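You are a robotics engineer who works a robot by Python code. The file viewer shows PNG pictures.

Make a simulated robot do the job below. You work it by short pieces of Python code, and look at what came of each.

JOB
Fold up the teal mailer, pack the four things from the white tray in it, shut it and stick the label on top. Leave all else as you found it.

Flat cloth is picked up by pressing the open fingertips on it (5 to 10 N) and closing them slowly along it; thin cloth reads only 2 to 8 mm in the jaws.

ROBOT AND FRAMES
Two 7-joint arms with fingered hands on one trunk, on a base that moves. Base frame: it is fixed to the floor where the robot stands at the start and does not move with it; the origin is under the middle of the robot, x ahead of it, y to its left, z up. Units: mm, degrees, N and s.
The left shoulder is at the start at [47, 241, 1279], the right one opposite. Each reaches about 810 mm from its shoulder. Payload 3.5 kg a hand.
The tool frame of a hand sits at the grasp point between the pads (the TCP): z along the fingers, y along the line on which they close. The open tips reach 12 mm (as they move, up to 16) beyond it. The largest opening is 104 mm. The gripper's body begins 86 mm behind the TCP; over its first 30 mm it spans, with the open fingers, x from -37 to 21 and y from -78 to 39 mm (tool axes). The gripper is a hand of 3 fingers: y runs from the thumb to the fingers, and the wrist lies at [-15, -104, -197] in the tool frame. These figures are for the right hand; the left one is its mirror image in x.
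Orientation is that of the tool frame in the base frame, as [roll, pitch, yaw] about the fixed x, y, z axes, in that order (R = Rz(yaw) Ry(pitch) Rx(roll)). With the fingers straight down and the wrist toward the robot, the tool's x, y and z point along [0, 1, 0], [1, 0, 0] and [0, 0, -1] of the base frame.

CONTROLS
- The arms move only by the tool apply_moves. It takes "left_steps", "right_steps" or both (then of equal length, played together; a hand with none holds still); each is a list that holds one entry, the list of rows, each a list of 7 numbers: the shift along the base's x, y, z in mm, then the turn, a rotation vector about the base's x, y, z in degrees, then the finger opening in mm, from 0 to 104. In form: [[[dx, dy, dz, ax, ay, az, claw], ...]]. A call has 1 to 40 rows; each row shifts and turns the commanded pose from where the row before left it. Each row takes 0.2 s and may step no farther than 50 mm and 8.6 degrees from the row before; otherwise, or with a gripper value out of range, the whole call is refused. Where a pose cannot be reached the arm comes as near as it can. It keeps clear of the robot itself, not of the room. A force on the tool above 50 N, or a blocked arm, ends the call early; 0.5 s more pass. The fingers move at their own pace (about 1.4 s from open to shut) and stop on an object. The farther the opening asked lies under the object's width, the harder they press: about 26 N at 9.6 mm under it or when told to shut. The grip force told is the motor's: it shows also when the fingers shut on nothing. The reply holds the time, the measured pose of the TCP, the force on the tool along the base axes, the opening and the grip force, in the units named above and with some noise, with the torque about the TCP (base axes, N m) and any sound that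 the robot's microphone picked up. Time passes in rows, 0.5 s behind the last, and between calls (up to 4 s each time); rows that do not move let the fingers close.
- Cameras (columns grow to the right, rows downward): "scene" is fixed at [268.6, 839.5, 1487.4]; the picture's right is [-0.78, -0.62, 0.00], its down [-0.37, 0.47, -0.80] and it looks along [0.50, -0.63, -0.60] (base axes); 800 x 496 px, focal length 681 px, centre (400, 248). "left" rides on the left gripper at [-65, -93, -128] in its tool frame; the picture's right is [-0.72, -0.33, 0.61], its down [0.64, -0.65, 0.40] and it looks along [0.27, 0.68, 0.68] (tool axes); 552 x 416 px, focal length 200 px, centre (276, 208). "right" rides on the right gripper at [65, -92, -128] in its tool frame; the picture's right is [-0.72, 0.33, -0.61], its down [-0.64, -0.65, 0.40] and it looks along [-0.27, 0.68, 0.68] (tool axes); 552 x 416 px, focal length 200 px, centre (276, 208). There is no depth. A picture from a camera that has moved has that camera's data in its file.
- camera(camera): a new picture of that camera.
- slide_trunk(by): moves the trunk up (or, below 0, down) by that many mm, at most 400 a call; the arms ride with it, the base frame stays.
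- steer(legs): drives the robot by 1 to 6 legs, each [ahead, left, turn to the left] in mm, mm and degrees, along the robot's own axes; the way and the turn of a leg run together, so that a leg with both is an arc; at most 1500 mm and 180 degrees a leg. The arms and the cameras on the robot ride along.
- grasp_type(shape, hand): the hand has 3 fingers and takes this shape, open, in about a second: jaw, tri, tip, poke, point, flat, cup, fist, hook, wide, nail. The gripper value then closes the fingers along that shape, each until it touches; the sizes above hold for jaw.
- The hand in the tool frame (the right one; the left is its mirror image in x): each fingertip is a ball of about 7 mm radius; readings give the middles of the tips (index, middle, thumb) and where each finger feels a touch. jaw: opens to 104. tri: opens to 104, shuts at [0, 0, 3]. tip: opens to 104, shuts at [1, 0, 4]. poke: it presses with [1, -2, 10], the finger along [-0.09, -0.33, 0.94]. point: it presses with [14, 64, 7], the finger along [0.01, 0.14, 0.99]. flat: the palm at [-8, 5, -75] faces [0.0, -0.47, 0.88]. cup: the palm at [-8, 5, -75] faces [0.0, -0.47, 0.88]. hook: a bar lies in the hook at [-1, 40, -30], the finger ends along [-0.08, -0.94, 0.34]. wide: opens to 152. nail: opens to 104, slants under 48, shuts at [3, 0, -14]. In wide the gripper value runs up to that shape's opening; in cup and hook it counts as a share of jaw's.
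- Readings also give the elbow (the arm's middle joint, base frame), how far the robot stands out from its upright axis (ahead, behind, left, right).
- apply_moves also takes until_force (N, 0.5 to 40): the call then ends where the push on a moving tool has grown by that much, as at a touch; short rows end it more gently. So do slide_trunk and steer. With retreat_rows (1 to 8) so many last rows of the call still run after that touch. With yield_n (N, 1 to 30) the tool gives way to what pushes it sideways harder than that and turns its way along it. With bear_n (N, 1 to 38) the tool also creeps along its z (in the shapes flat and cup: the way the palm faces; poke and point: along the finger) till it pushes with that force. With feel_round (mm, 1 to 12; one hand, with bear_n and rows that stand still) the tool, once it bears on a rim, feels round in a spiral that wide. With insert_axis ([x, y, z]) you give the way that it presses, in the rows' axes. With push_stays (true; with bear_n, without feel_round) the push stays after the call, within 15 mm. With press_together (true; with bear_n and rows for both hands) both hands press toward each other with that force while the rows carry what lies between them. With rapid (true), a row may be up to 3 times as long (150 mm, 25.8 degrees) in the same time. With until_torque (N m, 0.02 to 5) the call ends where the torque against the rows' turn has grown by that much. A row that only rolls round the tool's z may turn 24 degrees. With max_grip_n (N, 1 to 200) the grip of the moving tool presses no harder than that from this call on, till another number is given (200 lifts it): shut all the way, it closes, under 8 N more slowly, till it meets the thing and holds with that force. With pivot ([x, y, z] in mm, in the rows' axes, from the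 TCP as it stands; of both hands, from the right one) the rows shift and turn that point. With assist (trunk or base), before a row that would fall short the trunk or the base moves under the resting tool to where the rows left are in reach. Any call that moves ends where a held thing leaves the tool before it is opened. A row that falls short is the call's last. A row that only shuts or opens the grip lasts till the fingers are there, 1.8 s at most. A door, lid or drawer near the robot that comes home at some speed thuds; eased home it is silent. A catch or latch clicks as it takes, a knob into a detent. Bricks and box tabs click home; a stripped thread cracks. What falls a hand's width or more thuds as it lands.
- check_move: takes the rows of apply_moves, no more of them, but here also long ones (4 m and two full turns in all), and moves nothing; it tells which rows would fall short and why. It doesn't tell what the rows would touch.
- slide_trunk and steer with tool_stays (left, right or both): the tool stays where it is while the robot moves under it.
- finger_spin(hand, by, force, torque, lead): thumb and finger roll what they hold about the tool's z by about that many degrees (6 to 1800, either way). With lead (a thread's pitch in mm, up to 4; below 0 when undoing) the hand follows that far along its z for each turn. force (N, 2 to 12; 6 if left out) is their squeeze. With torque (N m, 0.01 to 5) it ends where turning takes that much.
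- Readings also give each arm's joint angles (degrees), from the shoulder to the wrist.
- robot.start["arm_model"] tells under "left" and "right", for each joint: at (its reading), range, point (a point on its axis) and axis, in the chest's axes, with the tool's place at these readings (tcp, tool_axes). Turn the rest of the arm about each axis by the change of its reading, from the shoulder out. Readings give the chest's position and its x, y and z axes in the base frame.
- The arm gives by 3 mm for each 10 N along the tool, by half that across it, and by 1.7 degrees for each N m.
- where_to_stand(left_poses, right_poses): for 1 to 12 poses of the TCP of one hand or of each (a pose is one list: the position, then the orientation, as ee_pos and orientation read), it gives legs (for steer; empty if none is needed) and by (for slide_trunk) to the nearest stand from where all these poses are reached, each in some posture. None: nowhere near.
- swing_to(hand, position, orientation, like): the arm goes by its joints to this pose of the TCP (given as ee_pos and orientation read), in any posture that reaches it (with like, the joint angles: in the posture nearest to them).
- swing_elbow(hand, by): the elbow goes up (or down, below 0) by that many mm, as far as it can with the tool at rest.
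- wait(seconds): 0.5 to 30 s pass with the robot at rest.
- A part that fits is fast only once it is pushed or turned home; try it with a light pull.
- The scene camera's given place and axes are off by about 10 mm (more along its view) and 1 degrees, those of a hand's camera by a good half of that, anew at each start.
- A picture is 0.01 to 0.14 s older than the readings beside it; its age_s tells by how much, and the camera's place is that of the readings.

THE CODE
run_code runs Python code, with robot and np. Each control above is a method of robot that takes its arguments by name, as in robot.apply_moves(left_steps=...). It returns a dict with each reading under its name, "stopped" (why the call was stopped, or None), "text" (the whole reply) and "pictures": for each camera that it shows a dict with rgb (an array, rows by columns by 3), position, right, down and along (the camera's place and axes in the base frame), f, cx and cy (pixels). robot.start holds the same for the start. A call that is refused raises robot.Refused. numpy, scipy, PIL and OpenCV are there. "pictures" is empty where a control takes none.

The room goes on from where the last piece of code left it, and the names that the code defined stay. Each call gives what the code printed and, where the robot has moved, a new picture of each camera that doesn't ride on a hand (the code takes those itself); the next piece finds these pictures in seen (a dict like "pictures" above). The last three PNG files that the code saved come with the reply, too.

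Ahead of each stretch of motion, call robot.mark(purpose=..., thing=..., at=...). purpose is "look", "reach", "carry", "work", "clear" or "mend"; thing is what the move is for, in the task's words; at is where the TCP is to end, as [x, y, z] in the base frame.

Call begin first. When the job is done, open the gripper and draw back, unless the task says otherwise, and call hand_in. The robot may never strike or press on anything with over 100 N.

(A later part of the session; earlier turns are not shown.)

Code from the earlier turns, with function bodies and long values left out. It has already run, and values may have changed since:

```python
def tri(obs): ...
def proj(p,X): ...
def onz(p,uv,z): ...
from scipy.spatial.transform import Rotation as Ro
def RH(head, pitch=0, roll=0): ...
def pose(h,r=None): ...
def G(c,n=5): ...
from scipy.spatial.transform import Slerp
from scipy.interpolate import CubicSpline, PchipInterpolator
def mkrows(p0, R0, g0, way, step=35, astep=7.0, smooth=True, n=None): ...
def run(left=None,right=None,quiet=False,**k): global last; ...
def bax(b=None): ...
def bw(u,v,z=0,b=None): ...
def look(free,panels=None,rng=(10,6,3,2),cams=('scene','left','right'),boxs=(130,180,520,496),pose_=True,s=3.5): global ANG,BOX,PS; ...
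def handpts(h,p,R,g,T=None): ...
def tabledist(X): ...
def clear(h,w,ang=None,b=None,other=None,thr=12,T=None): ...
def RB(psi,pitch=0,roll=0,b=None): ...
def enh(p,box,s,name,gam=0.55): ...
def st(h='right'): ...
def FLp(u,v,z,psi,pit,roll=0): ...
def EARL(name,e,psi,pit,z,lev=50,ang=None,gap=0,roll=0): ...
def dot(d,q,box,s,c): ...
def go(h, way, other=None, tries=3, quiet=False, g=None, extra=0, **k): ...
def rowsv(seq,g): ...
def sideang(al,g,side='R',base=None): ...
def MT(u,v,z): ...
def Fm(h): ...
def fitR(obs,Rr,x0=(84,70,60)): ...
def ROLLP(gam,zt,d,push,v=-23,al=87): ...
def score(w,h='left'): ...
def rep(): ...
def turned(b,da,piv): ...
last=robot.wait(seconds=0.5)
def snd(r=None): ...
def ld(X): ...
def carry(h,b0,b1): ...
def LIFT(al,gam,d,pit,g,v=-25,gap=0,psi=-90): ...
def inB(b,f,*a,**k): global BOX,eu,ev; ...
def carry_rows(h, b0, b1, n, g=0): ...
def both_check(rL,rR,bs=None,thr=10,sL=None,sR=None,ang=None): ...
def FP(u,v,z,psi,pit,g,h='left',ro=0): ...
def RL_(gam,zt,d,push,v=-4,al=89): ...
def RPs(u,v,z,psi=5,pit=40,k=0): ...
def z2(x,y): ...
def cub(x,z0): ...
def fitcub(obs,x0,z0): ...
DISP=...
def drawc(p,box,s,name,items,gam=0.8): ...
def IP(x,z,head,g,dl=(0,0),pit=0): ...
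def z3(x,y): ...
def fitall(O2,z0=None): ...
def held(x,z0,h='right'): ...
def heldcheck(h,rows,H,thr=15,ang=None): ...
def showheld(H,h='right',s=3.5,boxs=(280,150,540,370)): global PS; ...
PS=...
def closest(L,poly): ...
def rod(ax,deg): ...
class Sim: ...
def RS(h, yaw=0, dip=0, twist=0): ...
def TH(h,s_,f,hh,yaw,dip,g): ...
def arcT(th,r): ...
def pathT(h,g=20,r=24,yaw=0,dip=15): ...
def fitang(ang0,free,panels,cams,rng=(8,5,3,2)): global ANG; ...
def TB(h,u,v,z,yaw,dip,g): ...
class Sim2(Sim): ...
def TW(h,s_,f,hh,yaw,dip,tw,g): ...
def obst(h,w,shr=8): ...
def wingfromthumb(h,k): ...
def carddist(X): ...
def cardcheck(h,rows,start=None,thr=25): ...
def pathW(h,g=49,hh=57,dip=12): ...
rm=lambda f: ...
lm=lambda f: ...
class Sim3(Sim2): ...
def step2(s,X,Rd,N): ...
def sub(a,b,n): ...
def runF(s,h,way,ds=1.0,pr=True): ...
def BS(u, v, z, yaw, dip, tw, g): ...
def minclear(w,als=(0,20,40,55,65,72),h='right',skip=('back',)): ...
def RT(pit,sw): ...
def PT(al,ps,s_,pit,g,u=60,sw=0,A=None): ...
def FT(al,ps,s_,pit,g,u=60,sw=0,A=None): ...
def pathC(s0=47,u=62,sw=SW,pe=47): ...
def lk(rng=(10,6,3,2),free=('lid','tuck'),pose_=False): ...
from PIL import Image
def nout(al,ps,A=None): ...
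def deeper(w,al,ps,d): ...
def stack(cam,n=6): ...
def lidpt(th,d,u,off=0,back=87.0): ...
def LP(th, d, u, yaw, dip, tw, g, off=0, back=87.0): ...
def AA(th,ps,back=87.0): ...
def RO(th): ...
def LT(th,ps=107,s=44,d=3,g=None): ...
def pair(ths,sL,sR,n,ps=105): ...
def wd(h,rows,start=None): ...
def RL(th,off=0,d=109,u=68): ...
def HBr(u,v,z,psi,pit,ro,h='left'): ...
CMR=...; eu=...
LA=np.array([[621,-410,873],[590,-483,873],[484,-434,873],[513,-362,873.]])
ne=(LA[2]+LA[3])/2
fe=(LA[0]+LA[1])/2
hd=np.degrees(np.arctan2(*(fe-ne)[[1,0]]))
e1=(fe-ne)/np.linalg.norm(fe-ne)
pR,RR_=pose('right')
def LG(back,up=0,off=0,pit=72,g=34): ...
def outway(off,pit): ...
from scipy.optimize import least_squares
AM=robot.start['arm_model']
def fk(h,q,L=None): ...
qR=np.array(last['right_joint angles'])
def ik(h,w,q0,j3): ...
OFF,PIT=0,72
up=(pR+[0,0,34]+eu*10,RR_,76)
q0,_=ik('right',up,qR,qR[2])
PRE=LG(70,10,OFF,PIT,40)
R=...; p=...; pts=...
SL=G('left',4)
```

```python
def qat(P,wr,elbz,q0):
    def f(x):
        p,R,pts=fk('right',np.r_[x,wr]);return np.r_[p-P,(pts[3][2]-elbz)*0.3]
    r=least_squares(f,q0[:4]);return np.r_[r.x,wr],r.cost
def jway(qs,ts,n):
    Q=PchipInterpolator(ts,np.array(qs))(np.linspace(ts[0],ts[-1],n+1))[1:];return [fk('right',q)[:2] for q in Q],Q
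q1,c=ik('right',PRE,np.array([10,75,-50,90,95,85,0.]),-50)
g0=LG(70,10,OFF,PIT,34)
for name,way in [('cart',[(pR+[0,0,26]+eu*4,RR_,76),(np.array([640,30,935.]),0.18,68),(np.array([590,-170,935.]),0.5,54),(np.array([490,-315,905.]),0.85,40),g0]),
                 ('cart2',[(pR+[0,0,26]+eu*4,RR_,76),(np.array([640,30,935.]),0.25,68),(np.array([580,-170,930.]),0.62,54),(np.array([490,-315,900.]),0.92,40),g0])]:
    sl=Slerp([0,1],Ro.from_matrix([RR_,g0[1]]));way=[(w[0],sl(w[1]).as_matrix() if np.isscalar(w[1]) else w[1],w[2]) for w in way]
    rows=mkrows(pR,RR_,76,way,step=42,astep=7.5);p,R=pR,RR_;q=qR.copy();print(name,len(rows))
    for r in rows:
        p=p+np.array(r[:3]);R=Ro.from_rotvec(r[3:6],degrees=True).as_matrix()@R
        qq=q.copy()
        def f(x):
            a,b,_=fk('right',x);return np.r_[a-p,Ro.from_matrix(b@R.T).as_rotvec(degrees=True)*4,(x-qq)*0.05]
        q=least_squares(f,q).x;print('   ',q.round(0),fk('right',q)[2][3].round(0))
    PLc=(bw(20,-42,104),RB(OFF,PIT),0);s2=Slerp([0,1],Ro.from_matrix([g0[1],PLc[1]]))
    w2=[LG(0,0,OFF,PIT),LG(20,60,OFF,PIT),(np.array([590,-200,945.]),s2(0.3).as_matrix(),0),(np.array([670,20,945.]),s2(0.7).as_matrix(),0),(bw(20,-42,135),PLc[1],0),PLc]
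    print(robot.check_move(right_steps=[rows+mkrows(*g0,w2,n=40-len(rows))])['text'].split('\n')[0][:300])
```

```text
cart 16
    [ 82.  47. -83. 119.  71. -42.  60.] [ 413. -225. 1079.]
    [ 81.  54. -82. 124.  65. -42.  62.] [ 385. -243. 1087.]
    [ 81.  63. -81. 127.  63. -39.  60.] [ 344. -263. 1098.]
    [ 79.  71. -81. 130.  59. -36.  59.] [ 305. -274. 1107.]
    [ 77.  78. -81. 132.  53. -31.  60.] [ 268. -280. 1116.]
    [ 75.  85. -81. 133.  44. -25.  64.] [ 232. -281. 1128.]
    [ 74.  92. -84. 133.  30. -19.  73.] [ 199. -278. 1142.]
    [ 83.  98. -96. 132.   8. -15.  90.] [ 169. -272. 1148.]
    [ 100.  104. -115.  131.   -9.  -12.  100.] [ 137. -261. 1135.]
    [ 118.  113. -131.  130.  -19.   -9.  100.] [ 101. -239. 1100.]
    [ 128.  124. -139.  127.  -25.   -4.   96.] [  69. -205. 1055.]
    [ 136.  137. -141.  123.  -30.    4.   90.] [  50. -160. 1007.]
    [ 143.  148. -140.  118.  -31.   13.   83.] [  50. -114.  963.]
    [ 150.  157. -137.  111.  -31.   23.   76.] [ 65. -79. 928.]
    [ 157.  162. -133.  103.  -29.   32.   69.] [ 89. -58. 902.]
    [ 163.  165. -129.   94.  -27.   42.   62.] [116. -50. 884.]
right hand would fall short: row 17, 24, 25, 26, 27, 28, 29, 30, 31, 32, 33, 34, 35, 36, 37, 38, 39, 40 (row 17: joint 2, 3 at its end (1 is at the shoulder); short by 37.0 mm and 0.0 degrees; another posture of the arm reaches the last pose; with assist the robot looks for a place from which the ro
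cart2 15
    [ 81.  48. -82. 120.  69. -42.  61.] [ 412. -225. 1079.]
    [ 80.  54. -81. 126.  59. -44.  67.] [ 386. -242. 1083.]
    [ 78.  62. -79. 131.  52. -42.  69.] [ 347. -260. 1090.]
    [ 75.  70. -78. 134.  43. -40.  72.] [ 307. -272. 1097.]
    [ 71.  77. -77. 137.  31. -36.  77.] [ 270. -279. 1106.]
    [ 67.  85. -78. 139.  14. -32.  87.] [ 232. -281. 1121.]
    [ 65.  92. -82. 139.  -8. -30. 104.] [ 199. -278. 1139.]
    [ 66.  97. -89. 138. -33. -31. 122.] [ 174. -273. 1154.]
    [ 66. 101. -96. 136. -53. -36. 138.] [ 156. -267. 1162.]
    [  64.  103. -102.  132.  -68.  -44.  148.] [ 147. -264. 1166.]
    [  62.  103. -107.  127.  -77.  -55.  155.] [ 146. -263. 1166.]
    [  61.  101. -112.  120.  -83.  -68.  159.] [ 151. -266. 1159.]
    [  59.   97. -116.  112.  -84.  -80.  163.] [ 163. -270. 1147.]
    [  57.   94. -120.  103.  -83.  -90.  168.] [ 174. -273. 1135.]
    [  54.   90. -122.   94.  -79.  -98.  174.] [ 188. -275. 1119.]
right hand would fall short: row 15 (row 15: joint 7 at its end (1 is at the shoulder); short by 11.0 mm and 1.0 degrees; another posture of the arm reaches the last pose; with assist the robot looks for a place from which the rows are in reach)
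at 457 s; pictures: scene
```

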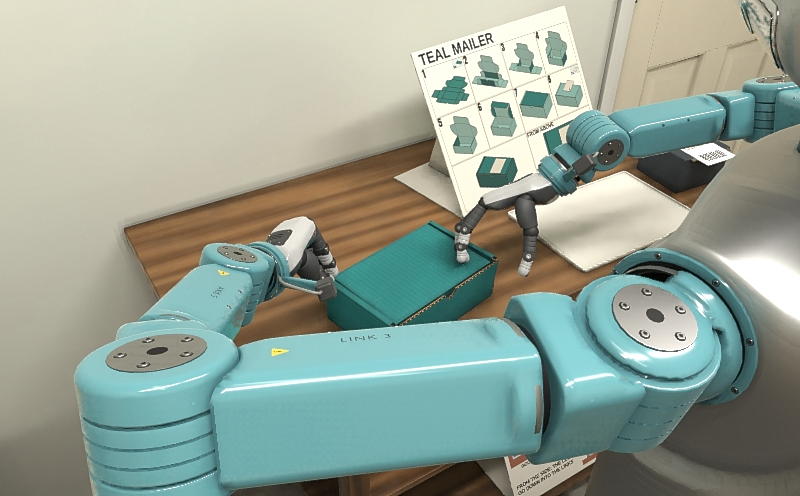

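```python
def ike(w,q0,elbz,h='right'):
    def f(x):
        a,b,pts=fk(h,x);return np.r_[a-w[0],Ro.from_matrix(b@w[1].T).as_rotvec(degrees=True)*4,(pts[3][2]-elbz)*0.1,(x-q0)*0.01]
    return least_squares(f,q0).x
def torows(p,R,ws,gs):
    out=[]
    for (a,b),g in zip(ws,gs):
        out.append(list(map(float,np.r_[a-p,Ro.from_matrix(b@R.T).as_rotvec(degrees=True),g])));p,R=a,b
    return out
up=(pR+[0,0,28]+eu*8,RR_,76);q0=ike(up,qR,1070)
for e1z,emz in [(1060,1020),(1020,980)]:
    q1=ike(g0,np.array([-10,65,-30,92,75,70,0.]),e1z)
    qm,c=qat(np.array([640,-90,935.]),[85,5,28],emz,(q0+q1)/2)
    print(q0.round(0),qm.round(0),round(c,2),q1.round(0))
    ws,Q=jway([qR,q0,qm,q1],[0,0.09,0.5,1],20)
    rows=torows(pR,RR_,ws,np.linspace(76,34,21)[1:]);a=np.array(rows)
    print(np.linalg.norm(a[:,:3],axis=1).round(0),np.linalg.norm(a[:,3:6],axis=1).round(1))
    print([w[0].round(0).tolist() for w in ws[::2]])
    print('low',[int((lambda X,Rd,N:(X[:,2]-Rd).min())(*handpts('right',*w,60))) for w in ws])
    print(robot.check_move(right_steps=[rows+mkrows(*g0,w2,n=20)])['text'].split('\n')[0][:300])
```

```text
[ 79.  47. -79. 118.  74. -44.  56.] [-10.  66.  -5. 121.  85.   5.  28.] 0.0 [-53.  61.  15.  94.  73.  68.  -4.]
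[13. 23. 24. 21. 29. 41. 49. 47. 39. 27. 23. 28. 33. 37. 39. 41. 41. 40. 39. 36.] [1.3 2.  5.5 8.2 9.4 9.5 8.9 8.  7.  5.7 5.3 5.9 6.6 7.2 7.8 8.3 8.7 9.  9.2 9.2]
[[645.0, 152.0, 904.0], [657.0, 144.0, 949.0], [670.0, 104.0, 972.0], [669.0, 16.0, 961.0], [649.0, -66.0, 941.0], [632.0, -110.0, 929.0], [610.0, -164.0, 909.0], [576.0, -229.0, 888.0], [530.0, -296.0, 875.0], [476.0, -353.0, 877.0]]
low [883, 907, 931, 949, 958, 954, 944, 931, 920, 912, 903, 890, 876, 863, 850, 838, 827, 817, 808, 799]
every row is in reach
[ 79.  47. -79. 118.  74. -44.  56.] [-12.  56.  -2. 121.  85.   5.  28.] 0.0 [-46.  49.  22.  94.  58.  55.   2.]
[13. 23. 24. 18. 20. 35. 50. 56. 51. 37. 30. 34. 37. 39. 40. 40. 39. 36. 33. 30.] [ 1.3  2.   5.7  8.8 10.4 11.  10.8 10.1  8.9  7.3  6.6  7.2  7.8  8.2  8.6  8.9  9.   8.9  8.6  8.2]
[[646.0, 151.0, 903.0], [655.0, 150.0, 949.0], [665.0, 129.0, 976.0], [671.0, 46.0, 965.0], [651.0, -55.0, 939.0], [632.0, -119.0, 934.0], [608.0, -185.0, 923.0], [572.0, -254.0, 910.0], [525.0, -315.0, 899.0], [473.0, -361.0, 889.0]]
low [883, 907, 932, 950, 962, 960, 943, 919, 903, 894, 887, 879, 871, 861, 852, 842, 832, 822, 811, 799]
every row is in reach
at 457 s; pictures: scene
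```

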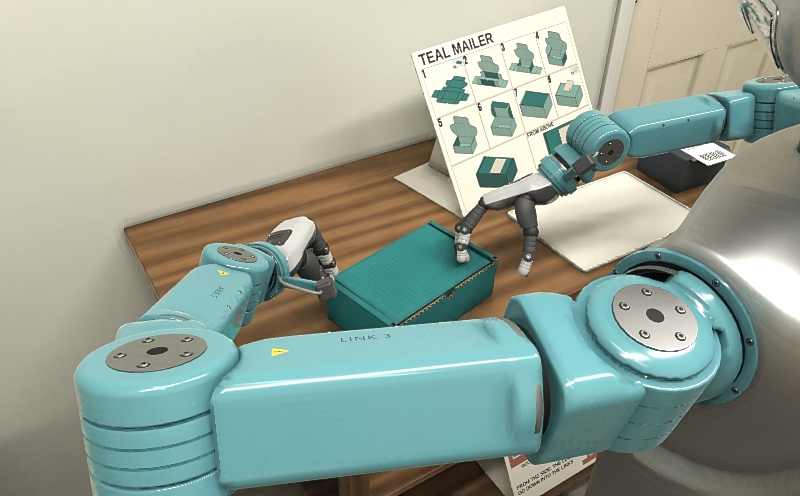

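```python
robot.mark(purpose='clear',thing='lid of the teal mailer',at=[float(x) for x in up[0]])
run(right=mkrows(*CMR,[up],n=3),quiet=True);print(last['stopped'],snd());st('right')
look(['lid','back','front'],panels=['lid','front','oR','oL','sL','sR'],rng=(4,3,2),pose_=True,boxs=(300,180,540,380),s=5);eu,ev=bax()[:2]
enh(PS['scene'],(310,200,520,380),6,'a.png',0.7);enh(PS['left'],(260,130,480,360),5,'l.png',0.7)
```

```text
None []
[array([ 61.8, -48.3, 115.4]), array([ 74.7, -44. , 105.2]), array([  99.6, -131.8,  118.2])] None grip 0.1 [[6.8, 45.2, 4.2], [-10.3, 45.1, 3.9], [1.3, -46.4, 3.4]] F [ 0.1 -0.3  0.8]
edgefit [743.1 224.7 803.3] -6.96 {'lid': np.float64(92.9), 'back': np.float64(90.8), 'front': np.float64(83.8)} n [189, 187, 172] med 0.49
at 458 s; pictures: scene, r.png, a.png, l.png
```

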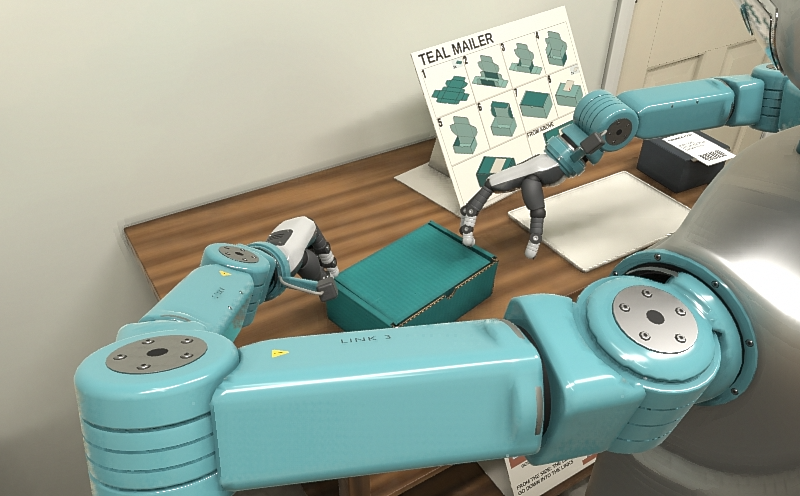

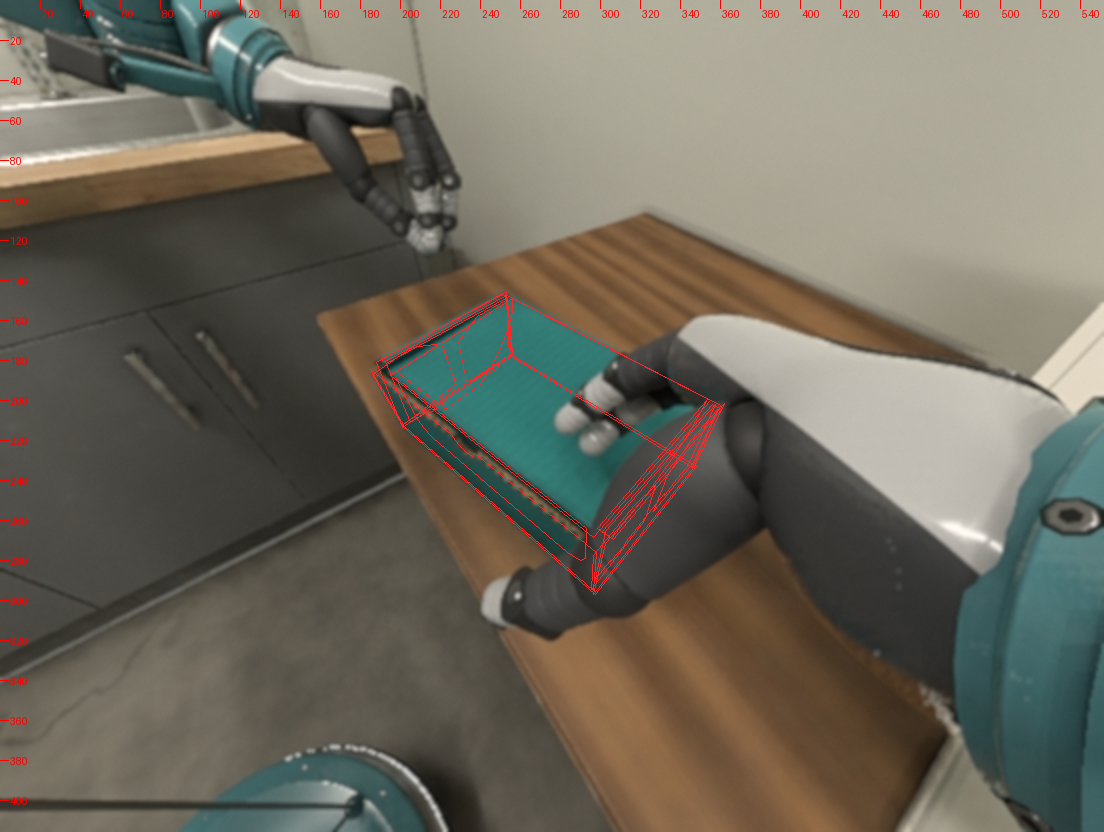

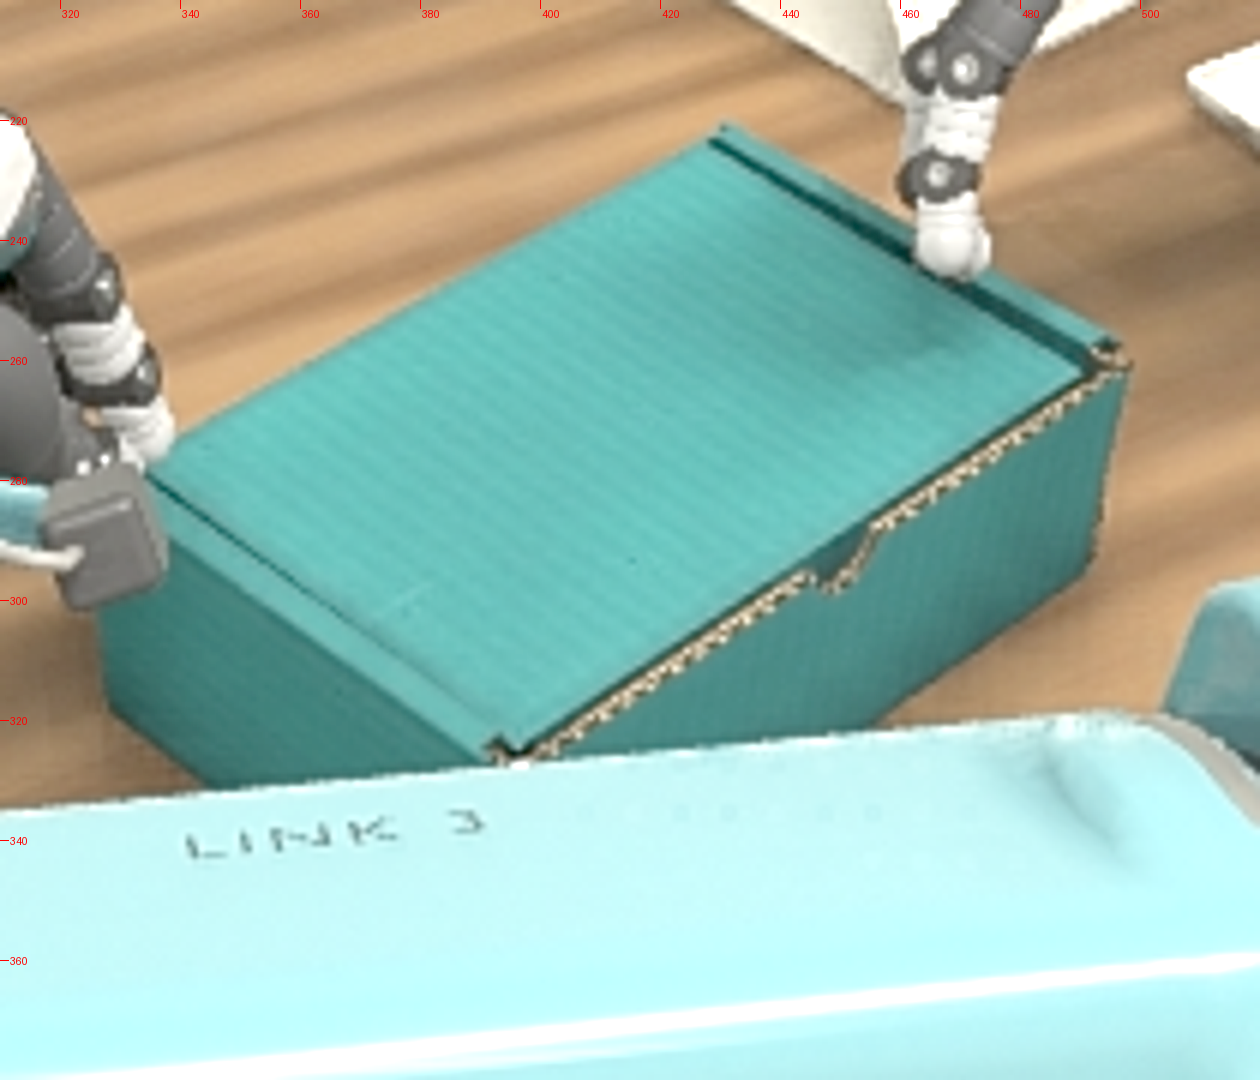

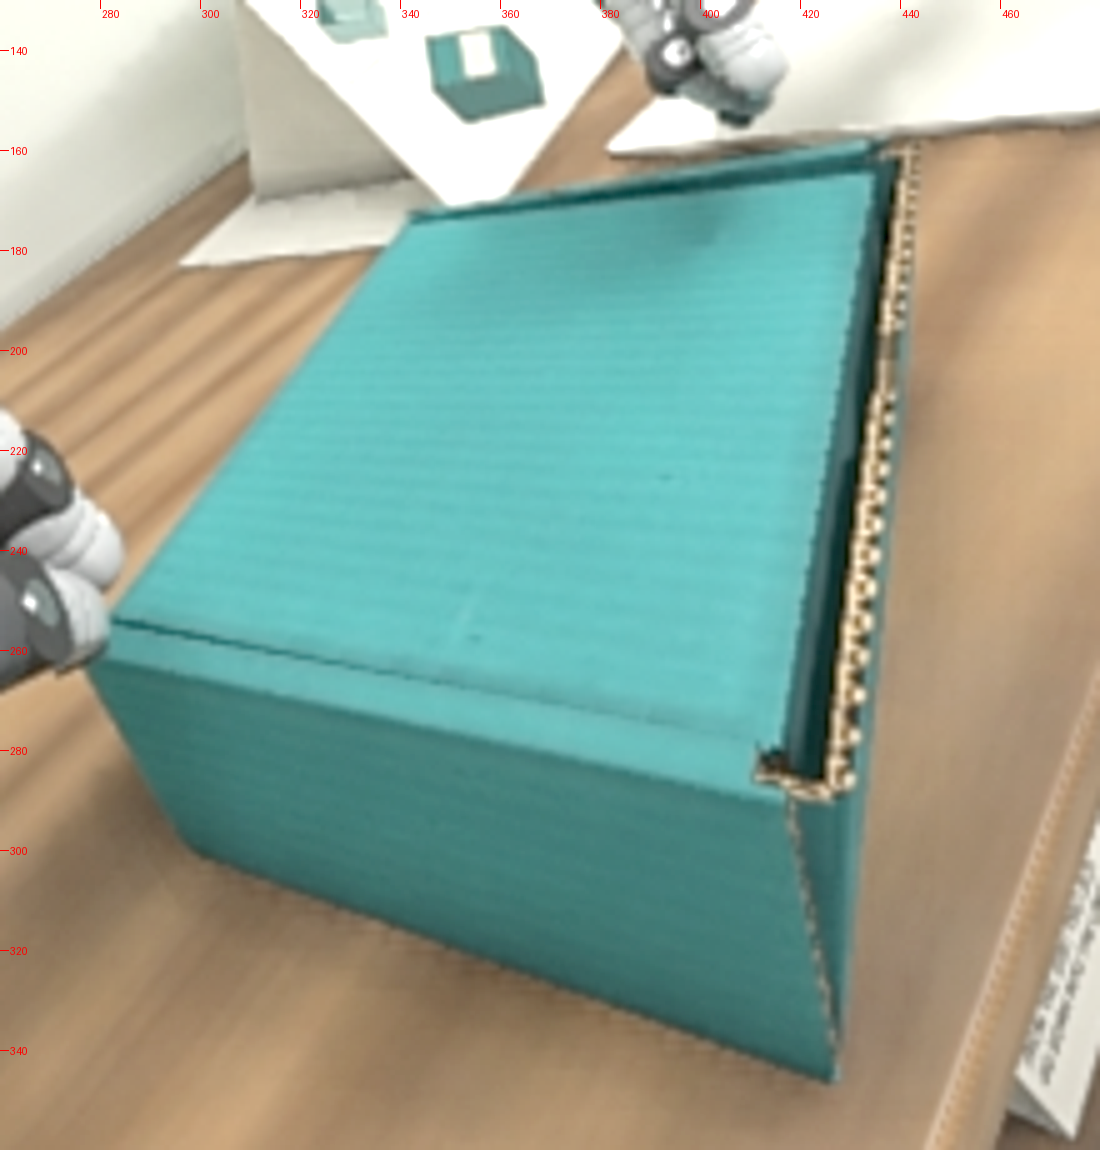

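```python
def labdist(X):
    e2=np.array([-e1[1],e1[0],0]);d=X-(ne+fe)/2
    dl=np.linalg.norm(np.stack([np.maximum(abs(d@e1)-59,0),np.maximum(abs(d@e2)-40,0),d[:,2]],1),axis=1)
    a=np.radians(DISP[2]);f1=np.array([np.cos(a),np.sin(a),0]);f2=np.array([-f1[1],f1[0],0]);d=X-np.array([DISP[0],DISP[1],0])
    dd=np.linalg.norm(np.stack([np.maximum(abs(d@f1)-56,0),np.maximum(abs(d@f2)-60,0),np.maximum(d[:,2]-872,0)],1),axis=1)
    return dl,dd
def resample(p,R,ws,step=42,astep=7.6):
    P=np.array([p]+[w[0] for w in ws]);Rs=Ro.from_matrix([R]+[w[1] for w in ws])
    d=np.maximum(np.linalg.norm(np.diff(P,axis=0),axis=1)/step,(Rs[1:]*Rs[:-1].inv()).magnitude()*57.3/astep);s=np.r_[0,np.cumsum(d+1e-6)];n=int(np.ceil(s[-1]))
    t=np.linspace(0,s[-1],n+1)[1:];t[-1]=s[-1];Rr=Slerp(s,Rs)(t).as_matrix()
    return [(np.array([np.interp(x,s,P[:,k]) for k in range(3)]),r) for x,r in zip(t,Rr)]
pR,RR_=pose('right');qR=np.array(last['right_joint angles'])
g0=LG(72,8,OFF,PIT,34)
q1=ike(g0,np.array([-10,65,-30,92,75,70,0.]),1060)
qm,c=qat(np.array([630,-85,935.]),[85,5,28],1020,np.array([-10,66,-5,121.]))
ws,Q=jway([qR,qm,q1],[0,0.45,1],60)
f=np.linspace(0,1,61)[1:]
dp0=pR-fk('right',qR)[0]
# keep the height even and swing wider round the label's corner
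ws=[(np.array([w[0][0],w[0][1],np.interp(x,[0,0.15,0.5,0.8,1],[pR[2],940,935,902,g0[0][2]])])+np.r_[dp0[:2]*(1-x),0]-e1*22*np.sin(np.pi*np.clip((x-0.55)/0.45,0,1)**1.6),w[1]) for w,x in zip(ws,f)]
ws=resample(pR,RR_,ws);n=len(ws)
gs=np.interp(np.arange(1,n+1),[0,3,15,n],[76,76,34,34])
rows=torows(pR,RR_,ws,gs);print(n,np.round(gs,1))
for w,g in zip(ws,gs):
    X,Rd,N=handpts('right',*w,g);dl,dd=labdist(X)
    print(w[0].round(0),'lab',int((dl-Rd).min()),'disp',int((dd-Rd).min()),'card',int((carddist(X)-Rd).min()),'tab',int((tabledist(X)-Rd).min()),clear('right',(*w,g),thr=20))
print(robot.check_move(right_steps=[rows+mkrows(*g0,w2,n=40-n)])['text'].split('\n')[0][:300])
```

```text
20 [76.  76.  76.  72.5 69.  65.5 62.  58.5 55.  51.5 48.  44.5 41.  37.5 34.  34.  34.  34.  34.  34. ]
[643. 152. 925.] lab 350 disp 342 card 220 tab 105 
[643. 147. 929.] lab 327 disp 320 card 214 tab 110 
[646. 132. 934.] lab 301 disp 294 card 205 tab 116 
[650. 107. 939.] lab 273 disp 268 card 194 tab 123 
[653.  73. 939.] lab 243 disp 240 card 181 tab 125 
[653.  33. 939.] lab 216 disp 216 card 175 tab 123 
[649.  -7. 938.] lab 195 disp 199 card 173 tab 120 
[643. -45. 937.] lab 180 disp 189 card 176 tab 118 
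[633. -78. 936.] lab 174 disp 185 card 182 tab 115 
[ 622. -104.  935.] lab 173 disp 182 card 191 tab 111 
[ 609. -134.  927.] lab 164 disp 164 card 198 tab 103 
[ 591. -164.  920.] lab 147 disp 145 card 209 tab 95 
[ 571. -193.  914.] lab 129 disp 132 card 223 tab 88 
[ 549. -222.  909.] lab 115 disp 112 card 238 tab 82 
[ 526. -250.  904.] lab 93 disp 89 card 254 tab 77 
[ 505. -277.  899.] lab 67 disp 72 card 270 tab 71 
[ 486. -303.  894.] lab 48 disp 68 card 284 tab 65 
[ 470. -328.  890.] lab 44 disp 72 card 295 tab 60 
[ 457. -352.  885.] lab 46 disp 75 card 303 tab 54 
[ 446. -374.  881.] lab 47 disp 78 card 309 tab 50 
every row is in reach
at 458 s; pictures: scene
```

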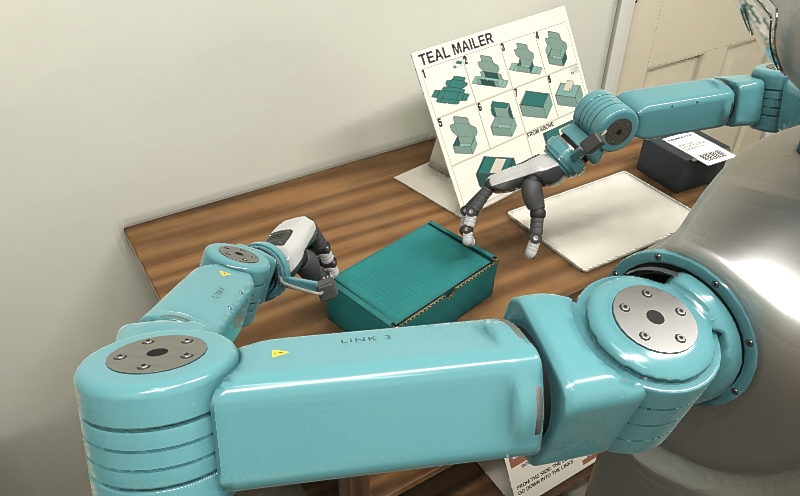

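```python
S0=G('scene',8);L0=G('left',4)
robot.mark(purpose='reach',thing='label',at=[float(x) for x in LG(0,0,OFF,PIT)[0]])
run(right=rows,quiet=True);print(last['stopped'],snd(),last['right_joint angles'],last['right_elbow'],pose('right')[0],g0[0].round(1))
R1=G('right',6);S1=G('scene',6);L1=G('left',4)
def dl_(p,box,s,name,C=None):
    from PIL import ImageDraw
    enh(p,box,s,name,0.8);im=Image.open(name).convert('RGB');d=ImageDraw.Draw(im)
    C=LA if C is None else C
    uv=[(np.array(proj(p,x)).ravel()[:2]+0.5-np.array(box[:2]))*s for x in C]
    d.line([tuple(x) for x in uv+uv[:1]],fill=(255,0,0),width=1);im.save(name)
dl_(R1,(0,0,552,416),2.2,'r.png');dl_(S0,(630,115,750,205),9,'a.png');dl_(L1,(410,40,530,130),9,'l.png')
```

```text
None [] [-31.8, 29.3, 35.9, 93.1, 17.5, 40.7, 28.6] [61.5, -105.4, 943.9] [ 445. -374.  880.] [ 445.7 -374.1  881. ]
at 463 s; pictures: scene, r.png, a.png, l.png
```

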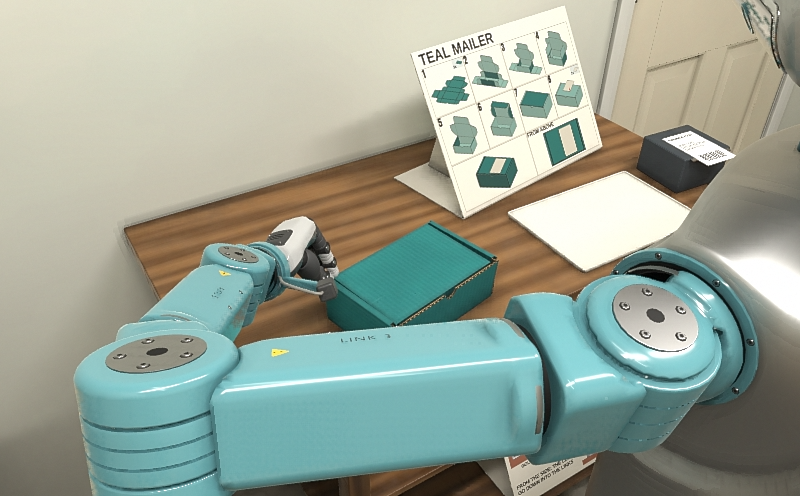

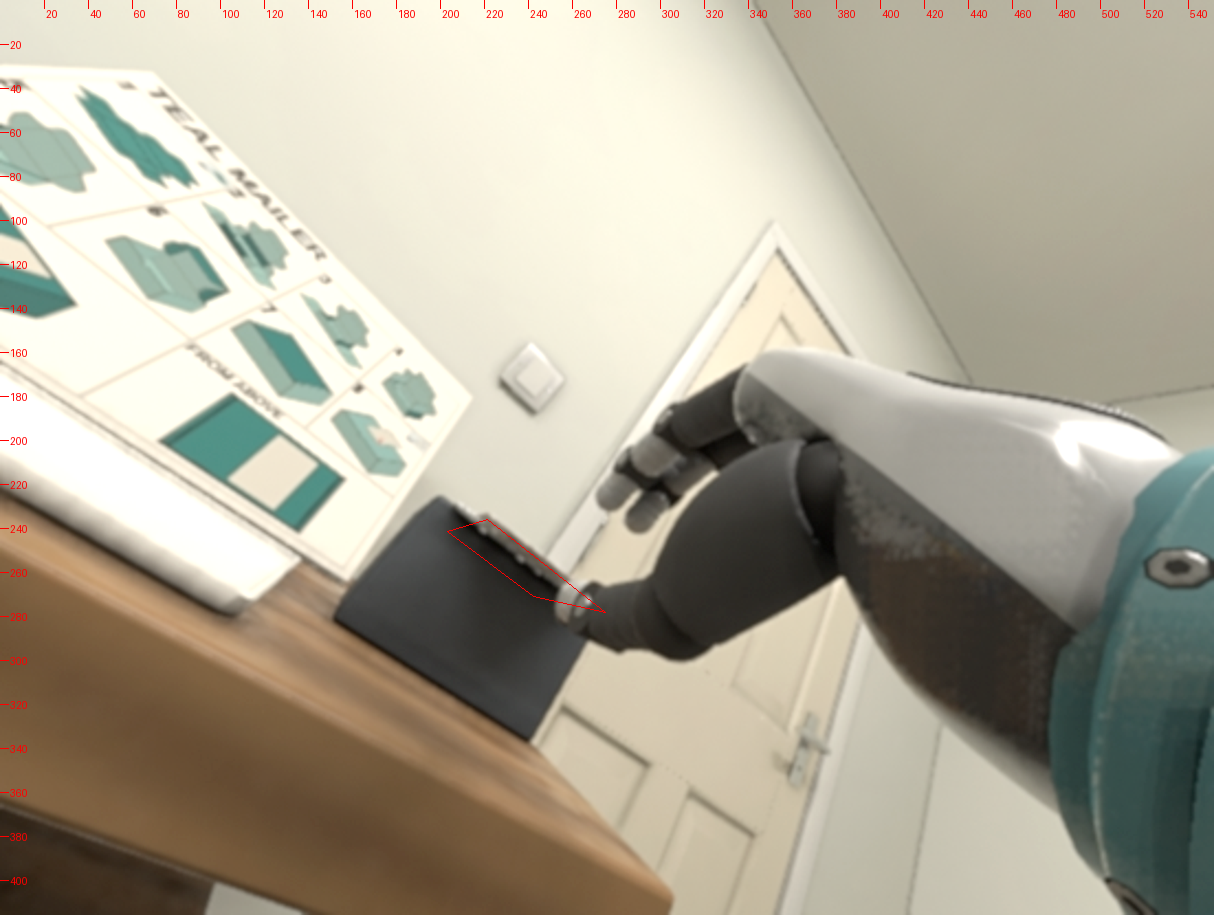

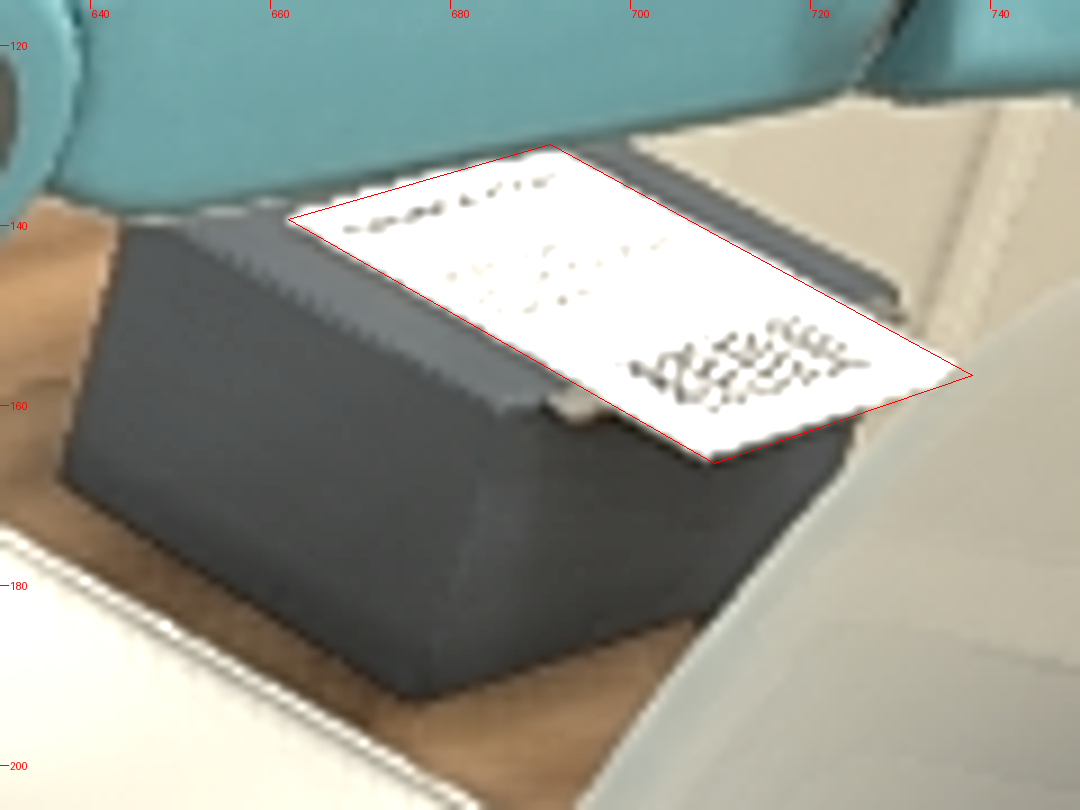

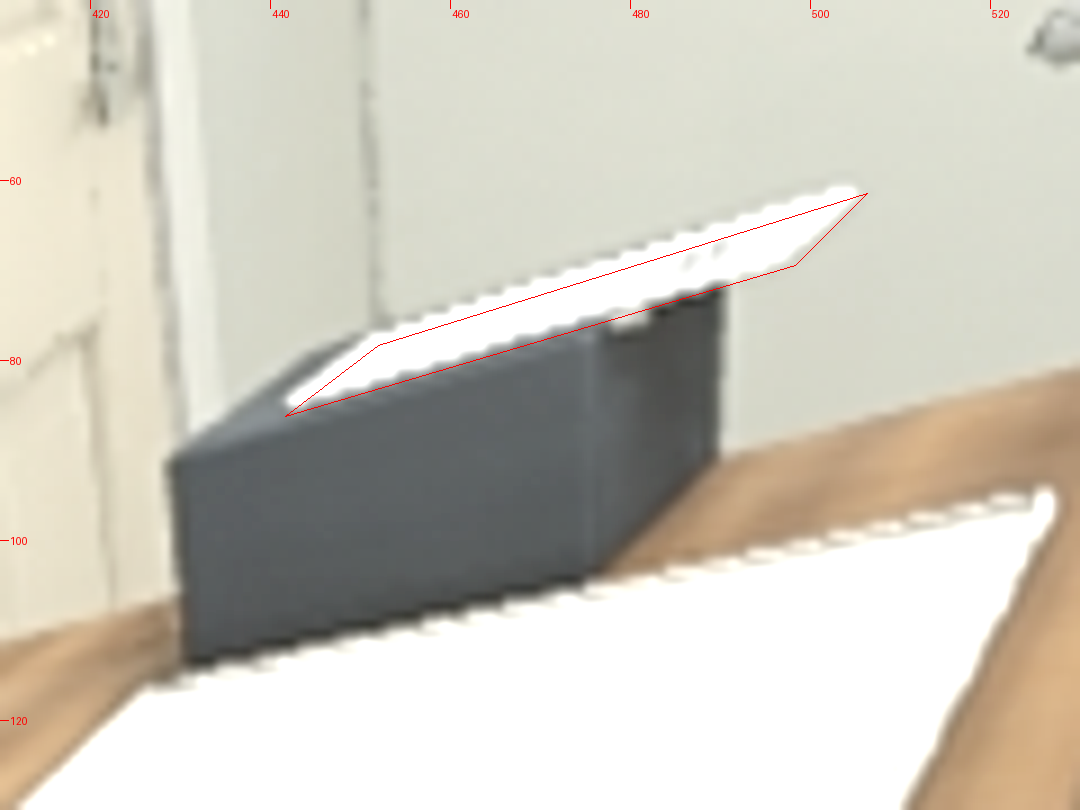

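```python
dl_(R1,(190,215,290,295),12,'r.png');enh(R1,(190,215,290,295),12,'a.png',0.6)
print(R1['position'].round(1))
enh(S1,(470,110,610,200),8,'l.png',0.9)
```

```text
[ 335.2 -250.8  833. ]
at 463 s; pictures: r.png, a.png, l.png
```

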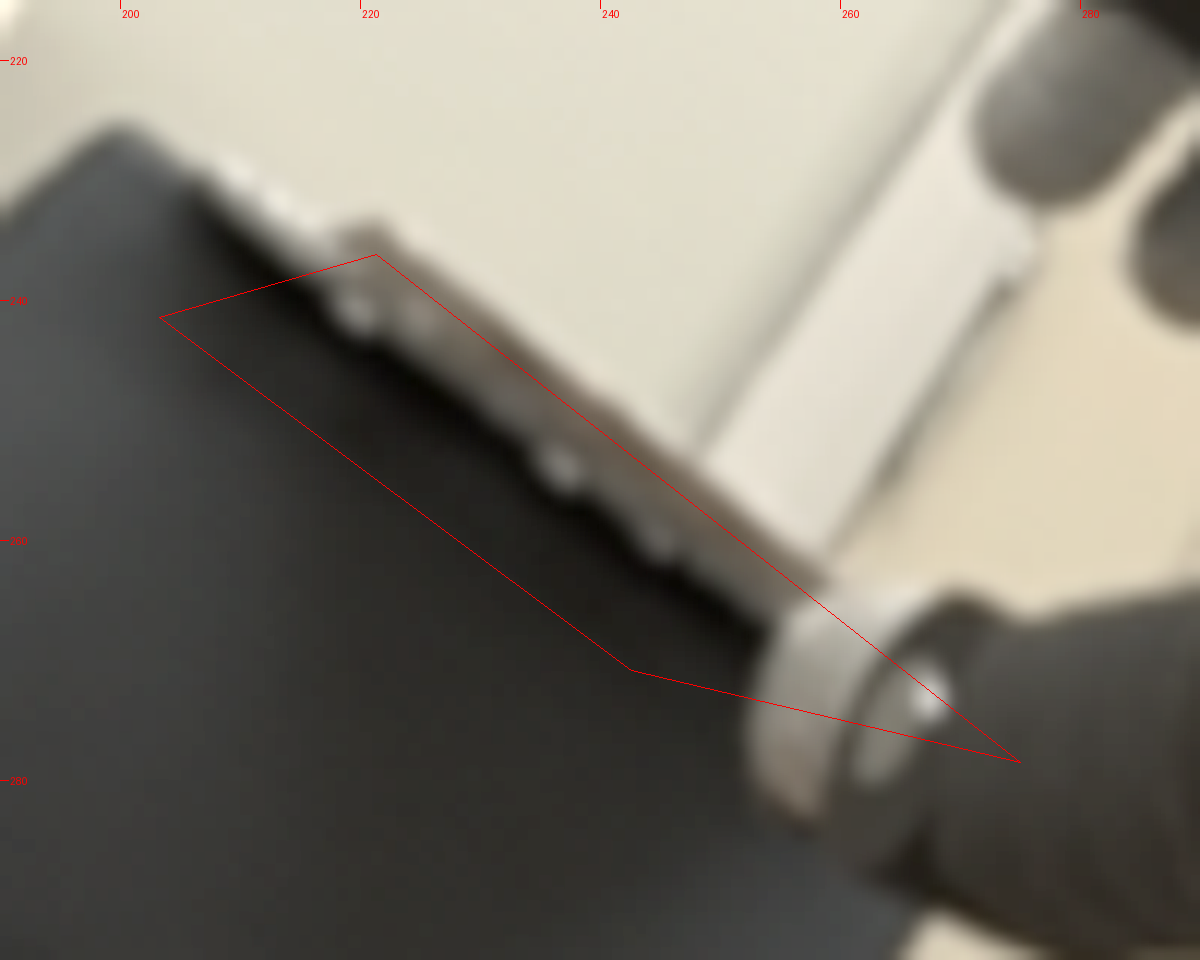

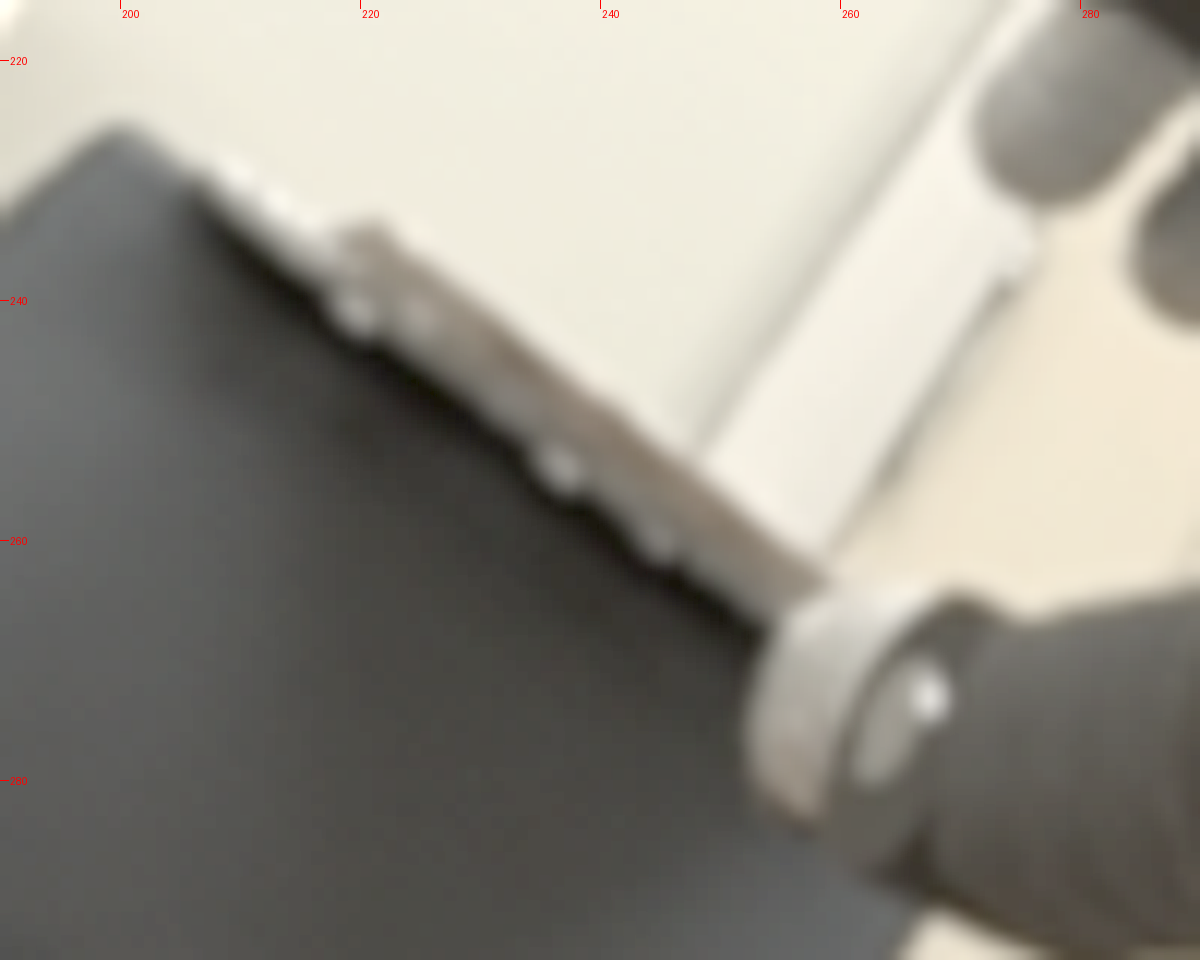

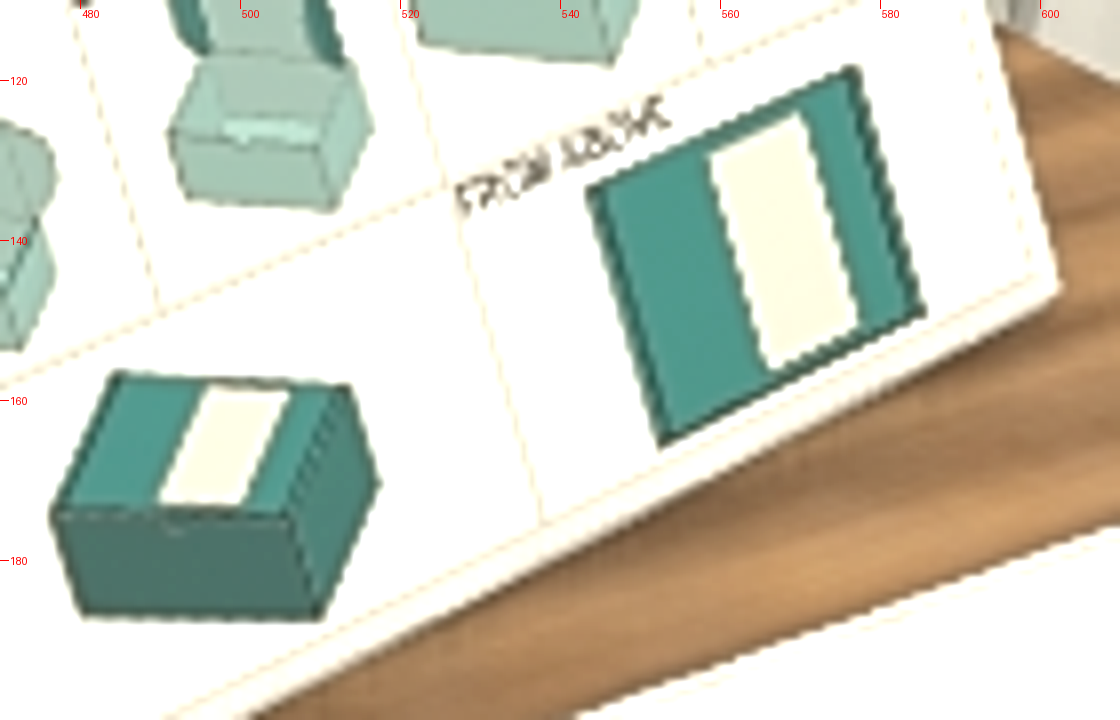

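```python
import cv2
e2=np.array([-e1[1],e1[0],0])
def lf(x): return np.array([(x-ne)@e1,(x-ne)@e2,x[2]]).round(1)
x,r=tri([(R1,(221.0,232.2)),(S0,(708.4,165.8))]);print('corner',x.round(1),r,lf(x))
x,r=tri([(R1,(221.0,232.2)),(S0,(708.4,165.8)),(L1,(497.5,68.5))]);print('corner3',x.round(1),r,lf(x));ZL=x[2]
x,r=tri([(R1,(208.5,228)),(S0,(693.5,161.3)),(L1,(481.5,75))]);print('lip',x.round(1),r,lf(x))
x,r=tri([(R1,(199.5,224.3)),(S0,(685.5,159.8)),(L1,(475,76))]);print('disp corner',x.round(1),r,lf(x))
x,r=tri([(S0,(661.5,138.8)),(L1,(441,84.3))]);print('far left',x.round(1),r,lf(x))
for uv in [(661.7,138.8),(690.5,130.5),(737.3,156.2),(708.4,165.8)]: print(lf(onz(S0,uv,ZL)))
for uv in [(223,234.6),(240,247.5),(257,261.5)]: print('edge',lf(onz(R1,uv,ZL)))
Hm=cv2.getPerspectiveTransform(np.float32([[543.2,133.2],[577.2,118],[585.8,149],[552.5,166]]),np.float32([[-110,70],[110,70],[110,-70],[-110,-70]]))
print(cv2.perspectiveTransform(np.float32([[[558.5,129],[570,123.8],[577.5,150],[566,156.3]]]),Hm).round(1))
```

```text
corner [ 513.  -359.1  875.1] [0.6, 0.6] [ -2.9  41.4 875.1]
corner3 [ 513.6 -359.6  875. ] [0.8, 0.7, 0.5] [ -2.1  41.2 875. ]
lip [ 541.4 -360.3  874.1] [2.1, 0.9, 1.9] [ 23.6  52.  874.1]
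disp corner [ 554.7 -355.9  875.3] [0.2, 1.5, 1.5] [ 33.8  61.6 875.3]
far left [ 620.5 -404.3  877.2] [1.5, 1.5] [113.7  44.7 877.2]
[114.1  42.3 875. ]
[115.9 -35.9 875. ]
[ -0.5 -34.9 875. ]
[ -3.2  42.4 875. ]
edge [ -2.4  37.9 875. ]
edge [ -3.7  15.8 875. ]
edge [ -0.6  -9.5 875. ]
[[[-18.4  59.8]
  [ 56.9  59.8]
  [ 58.1 -57.3]
  [-19.4 -59.2]]]
at 463 s; pictures: none, as the robot has not moved
```

```python
ne0=ne.copy();NE=ne-e1*2+e2*3.5;NE[2]=875.0;HD=hd+0.8
e1=np.array([np.cos(np.radians(HD)),np.sin(np.radians(HD)),0]);e2=np.array([-e1[1],e1[0],0])
def LG(back,up=0,off=0,pit=72,g=34): return (NE+e1*(12.5-back)+[0,0,1.5+up],RH(HD+off,pit),g)
PIT=75
rows=mkrows(*g0,[LG(28,1,0,PIT),LG(0,0,0,PIT)],n=6)
rows=[r[:6]+[g] for r,g in zip(rows,[34,34,30,30,26,26])]
a=np.array(rows);print(a.round(1))
print(robot.check_move(right_steps=[rows])['text'][:22])
robot.mark(purpose='reach',thing='label',at=[float(x) for x in LG(0,0,0,PIT)[0]])
run(right=rows,until_force=4,quiet=True);print(last['stopped'],pose('right')[0],LG(0,0,0,PIT)[0].round(1),last['right_ft_force'],last.get('right_touch'))
R2=G('right',4);enh(R2,(150,150,350,330),6,'r.png',0.7);enh(G('left',3),(440,20,552,110),9,'l.png',0.8);enh(G('scene',4),(640,110,780,210),8,'a.png',0.8)
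```

```text
[[10.9 -3.6 -1.2 -0.3 -0.8  0.2 34. ]
 [10.8 -3.8 -1.1 -0.3 -0.8  0.2 34. ]
 [10.7 -4.  -0.8 -0.3 -0.8  0.2 30. ]
 [10.6 -4.2 -0.6 -0.2 -0.4  0.1 30. ]
 [10.5 -4.5 -0.5  0.   0.   0.  26. ]
 [10.4 -4.8 -0.3  0.   0.   0.  26. ]]
every row is in reach

None [ 512.2 -398.   877.8] [ 509.6 -399.   876.5] [-1.1, -0.6, -0.2] None
at 466 s; pictures: scene, r.png, l.png, a.png
```

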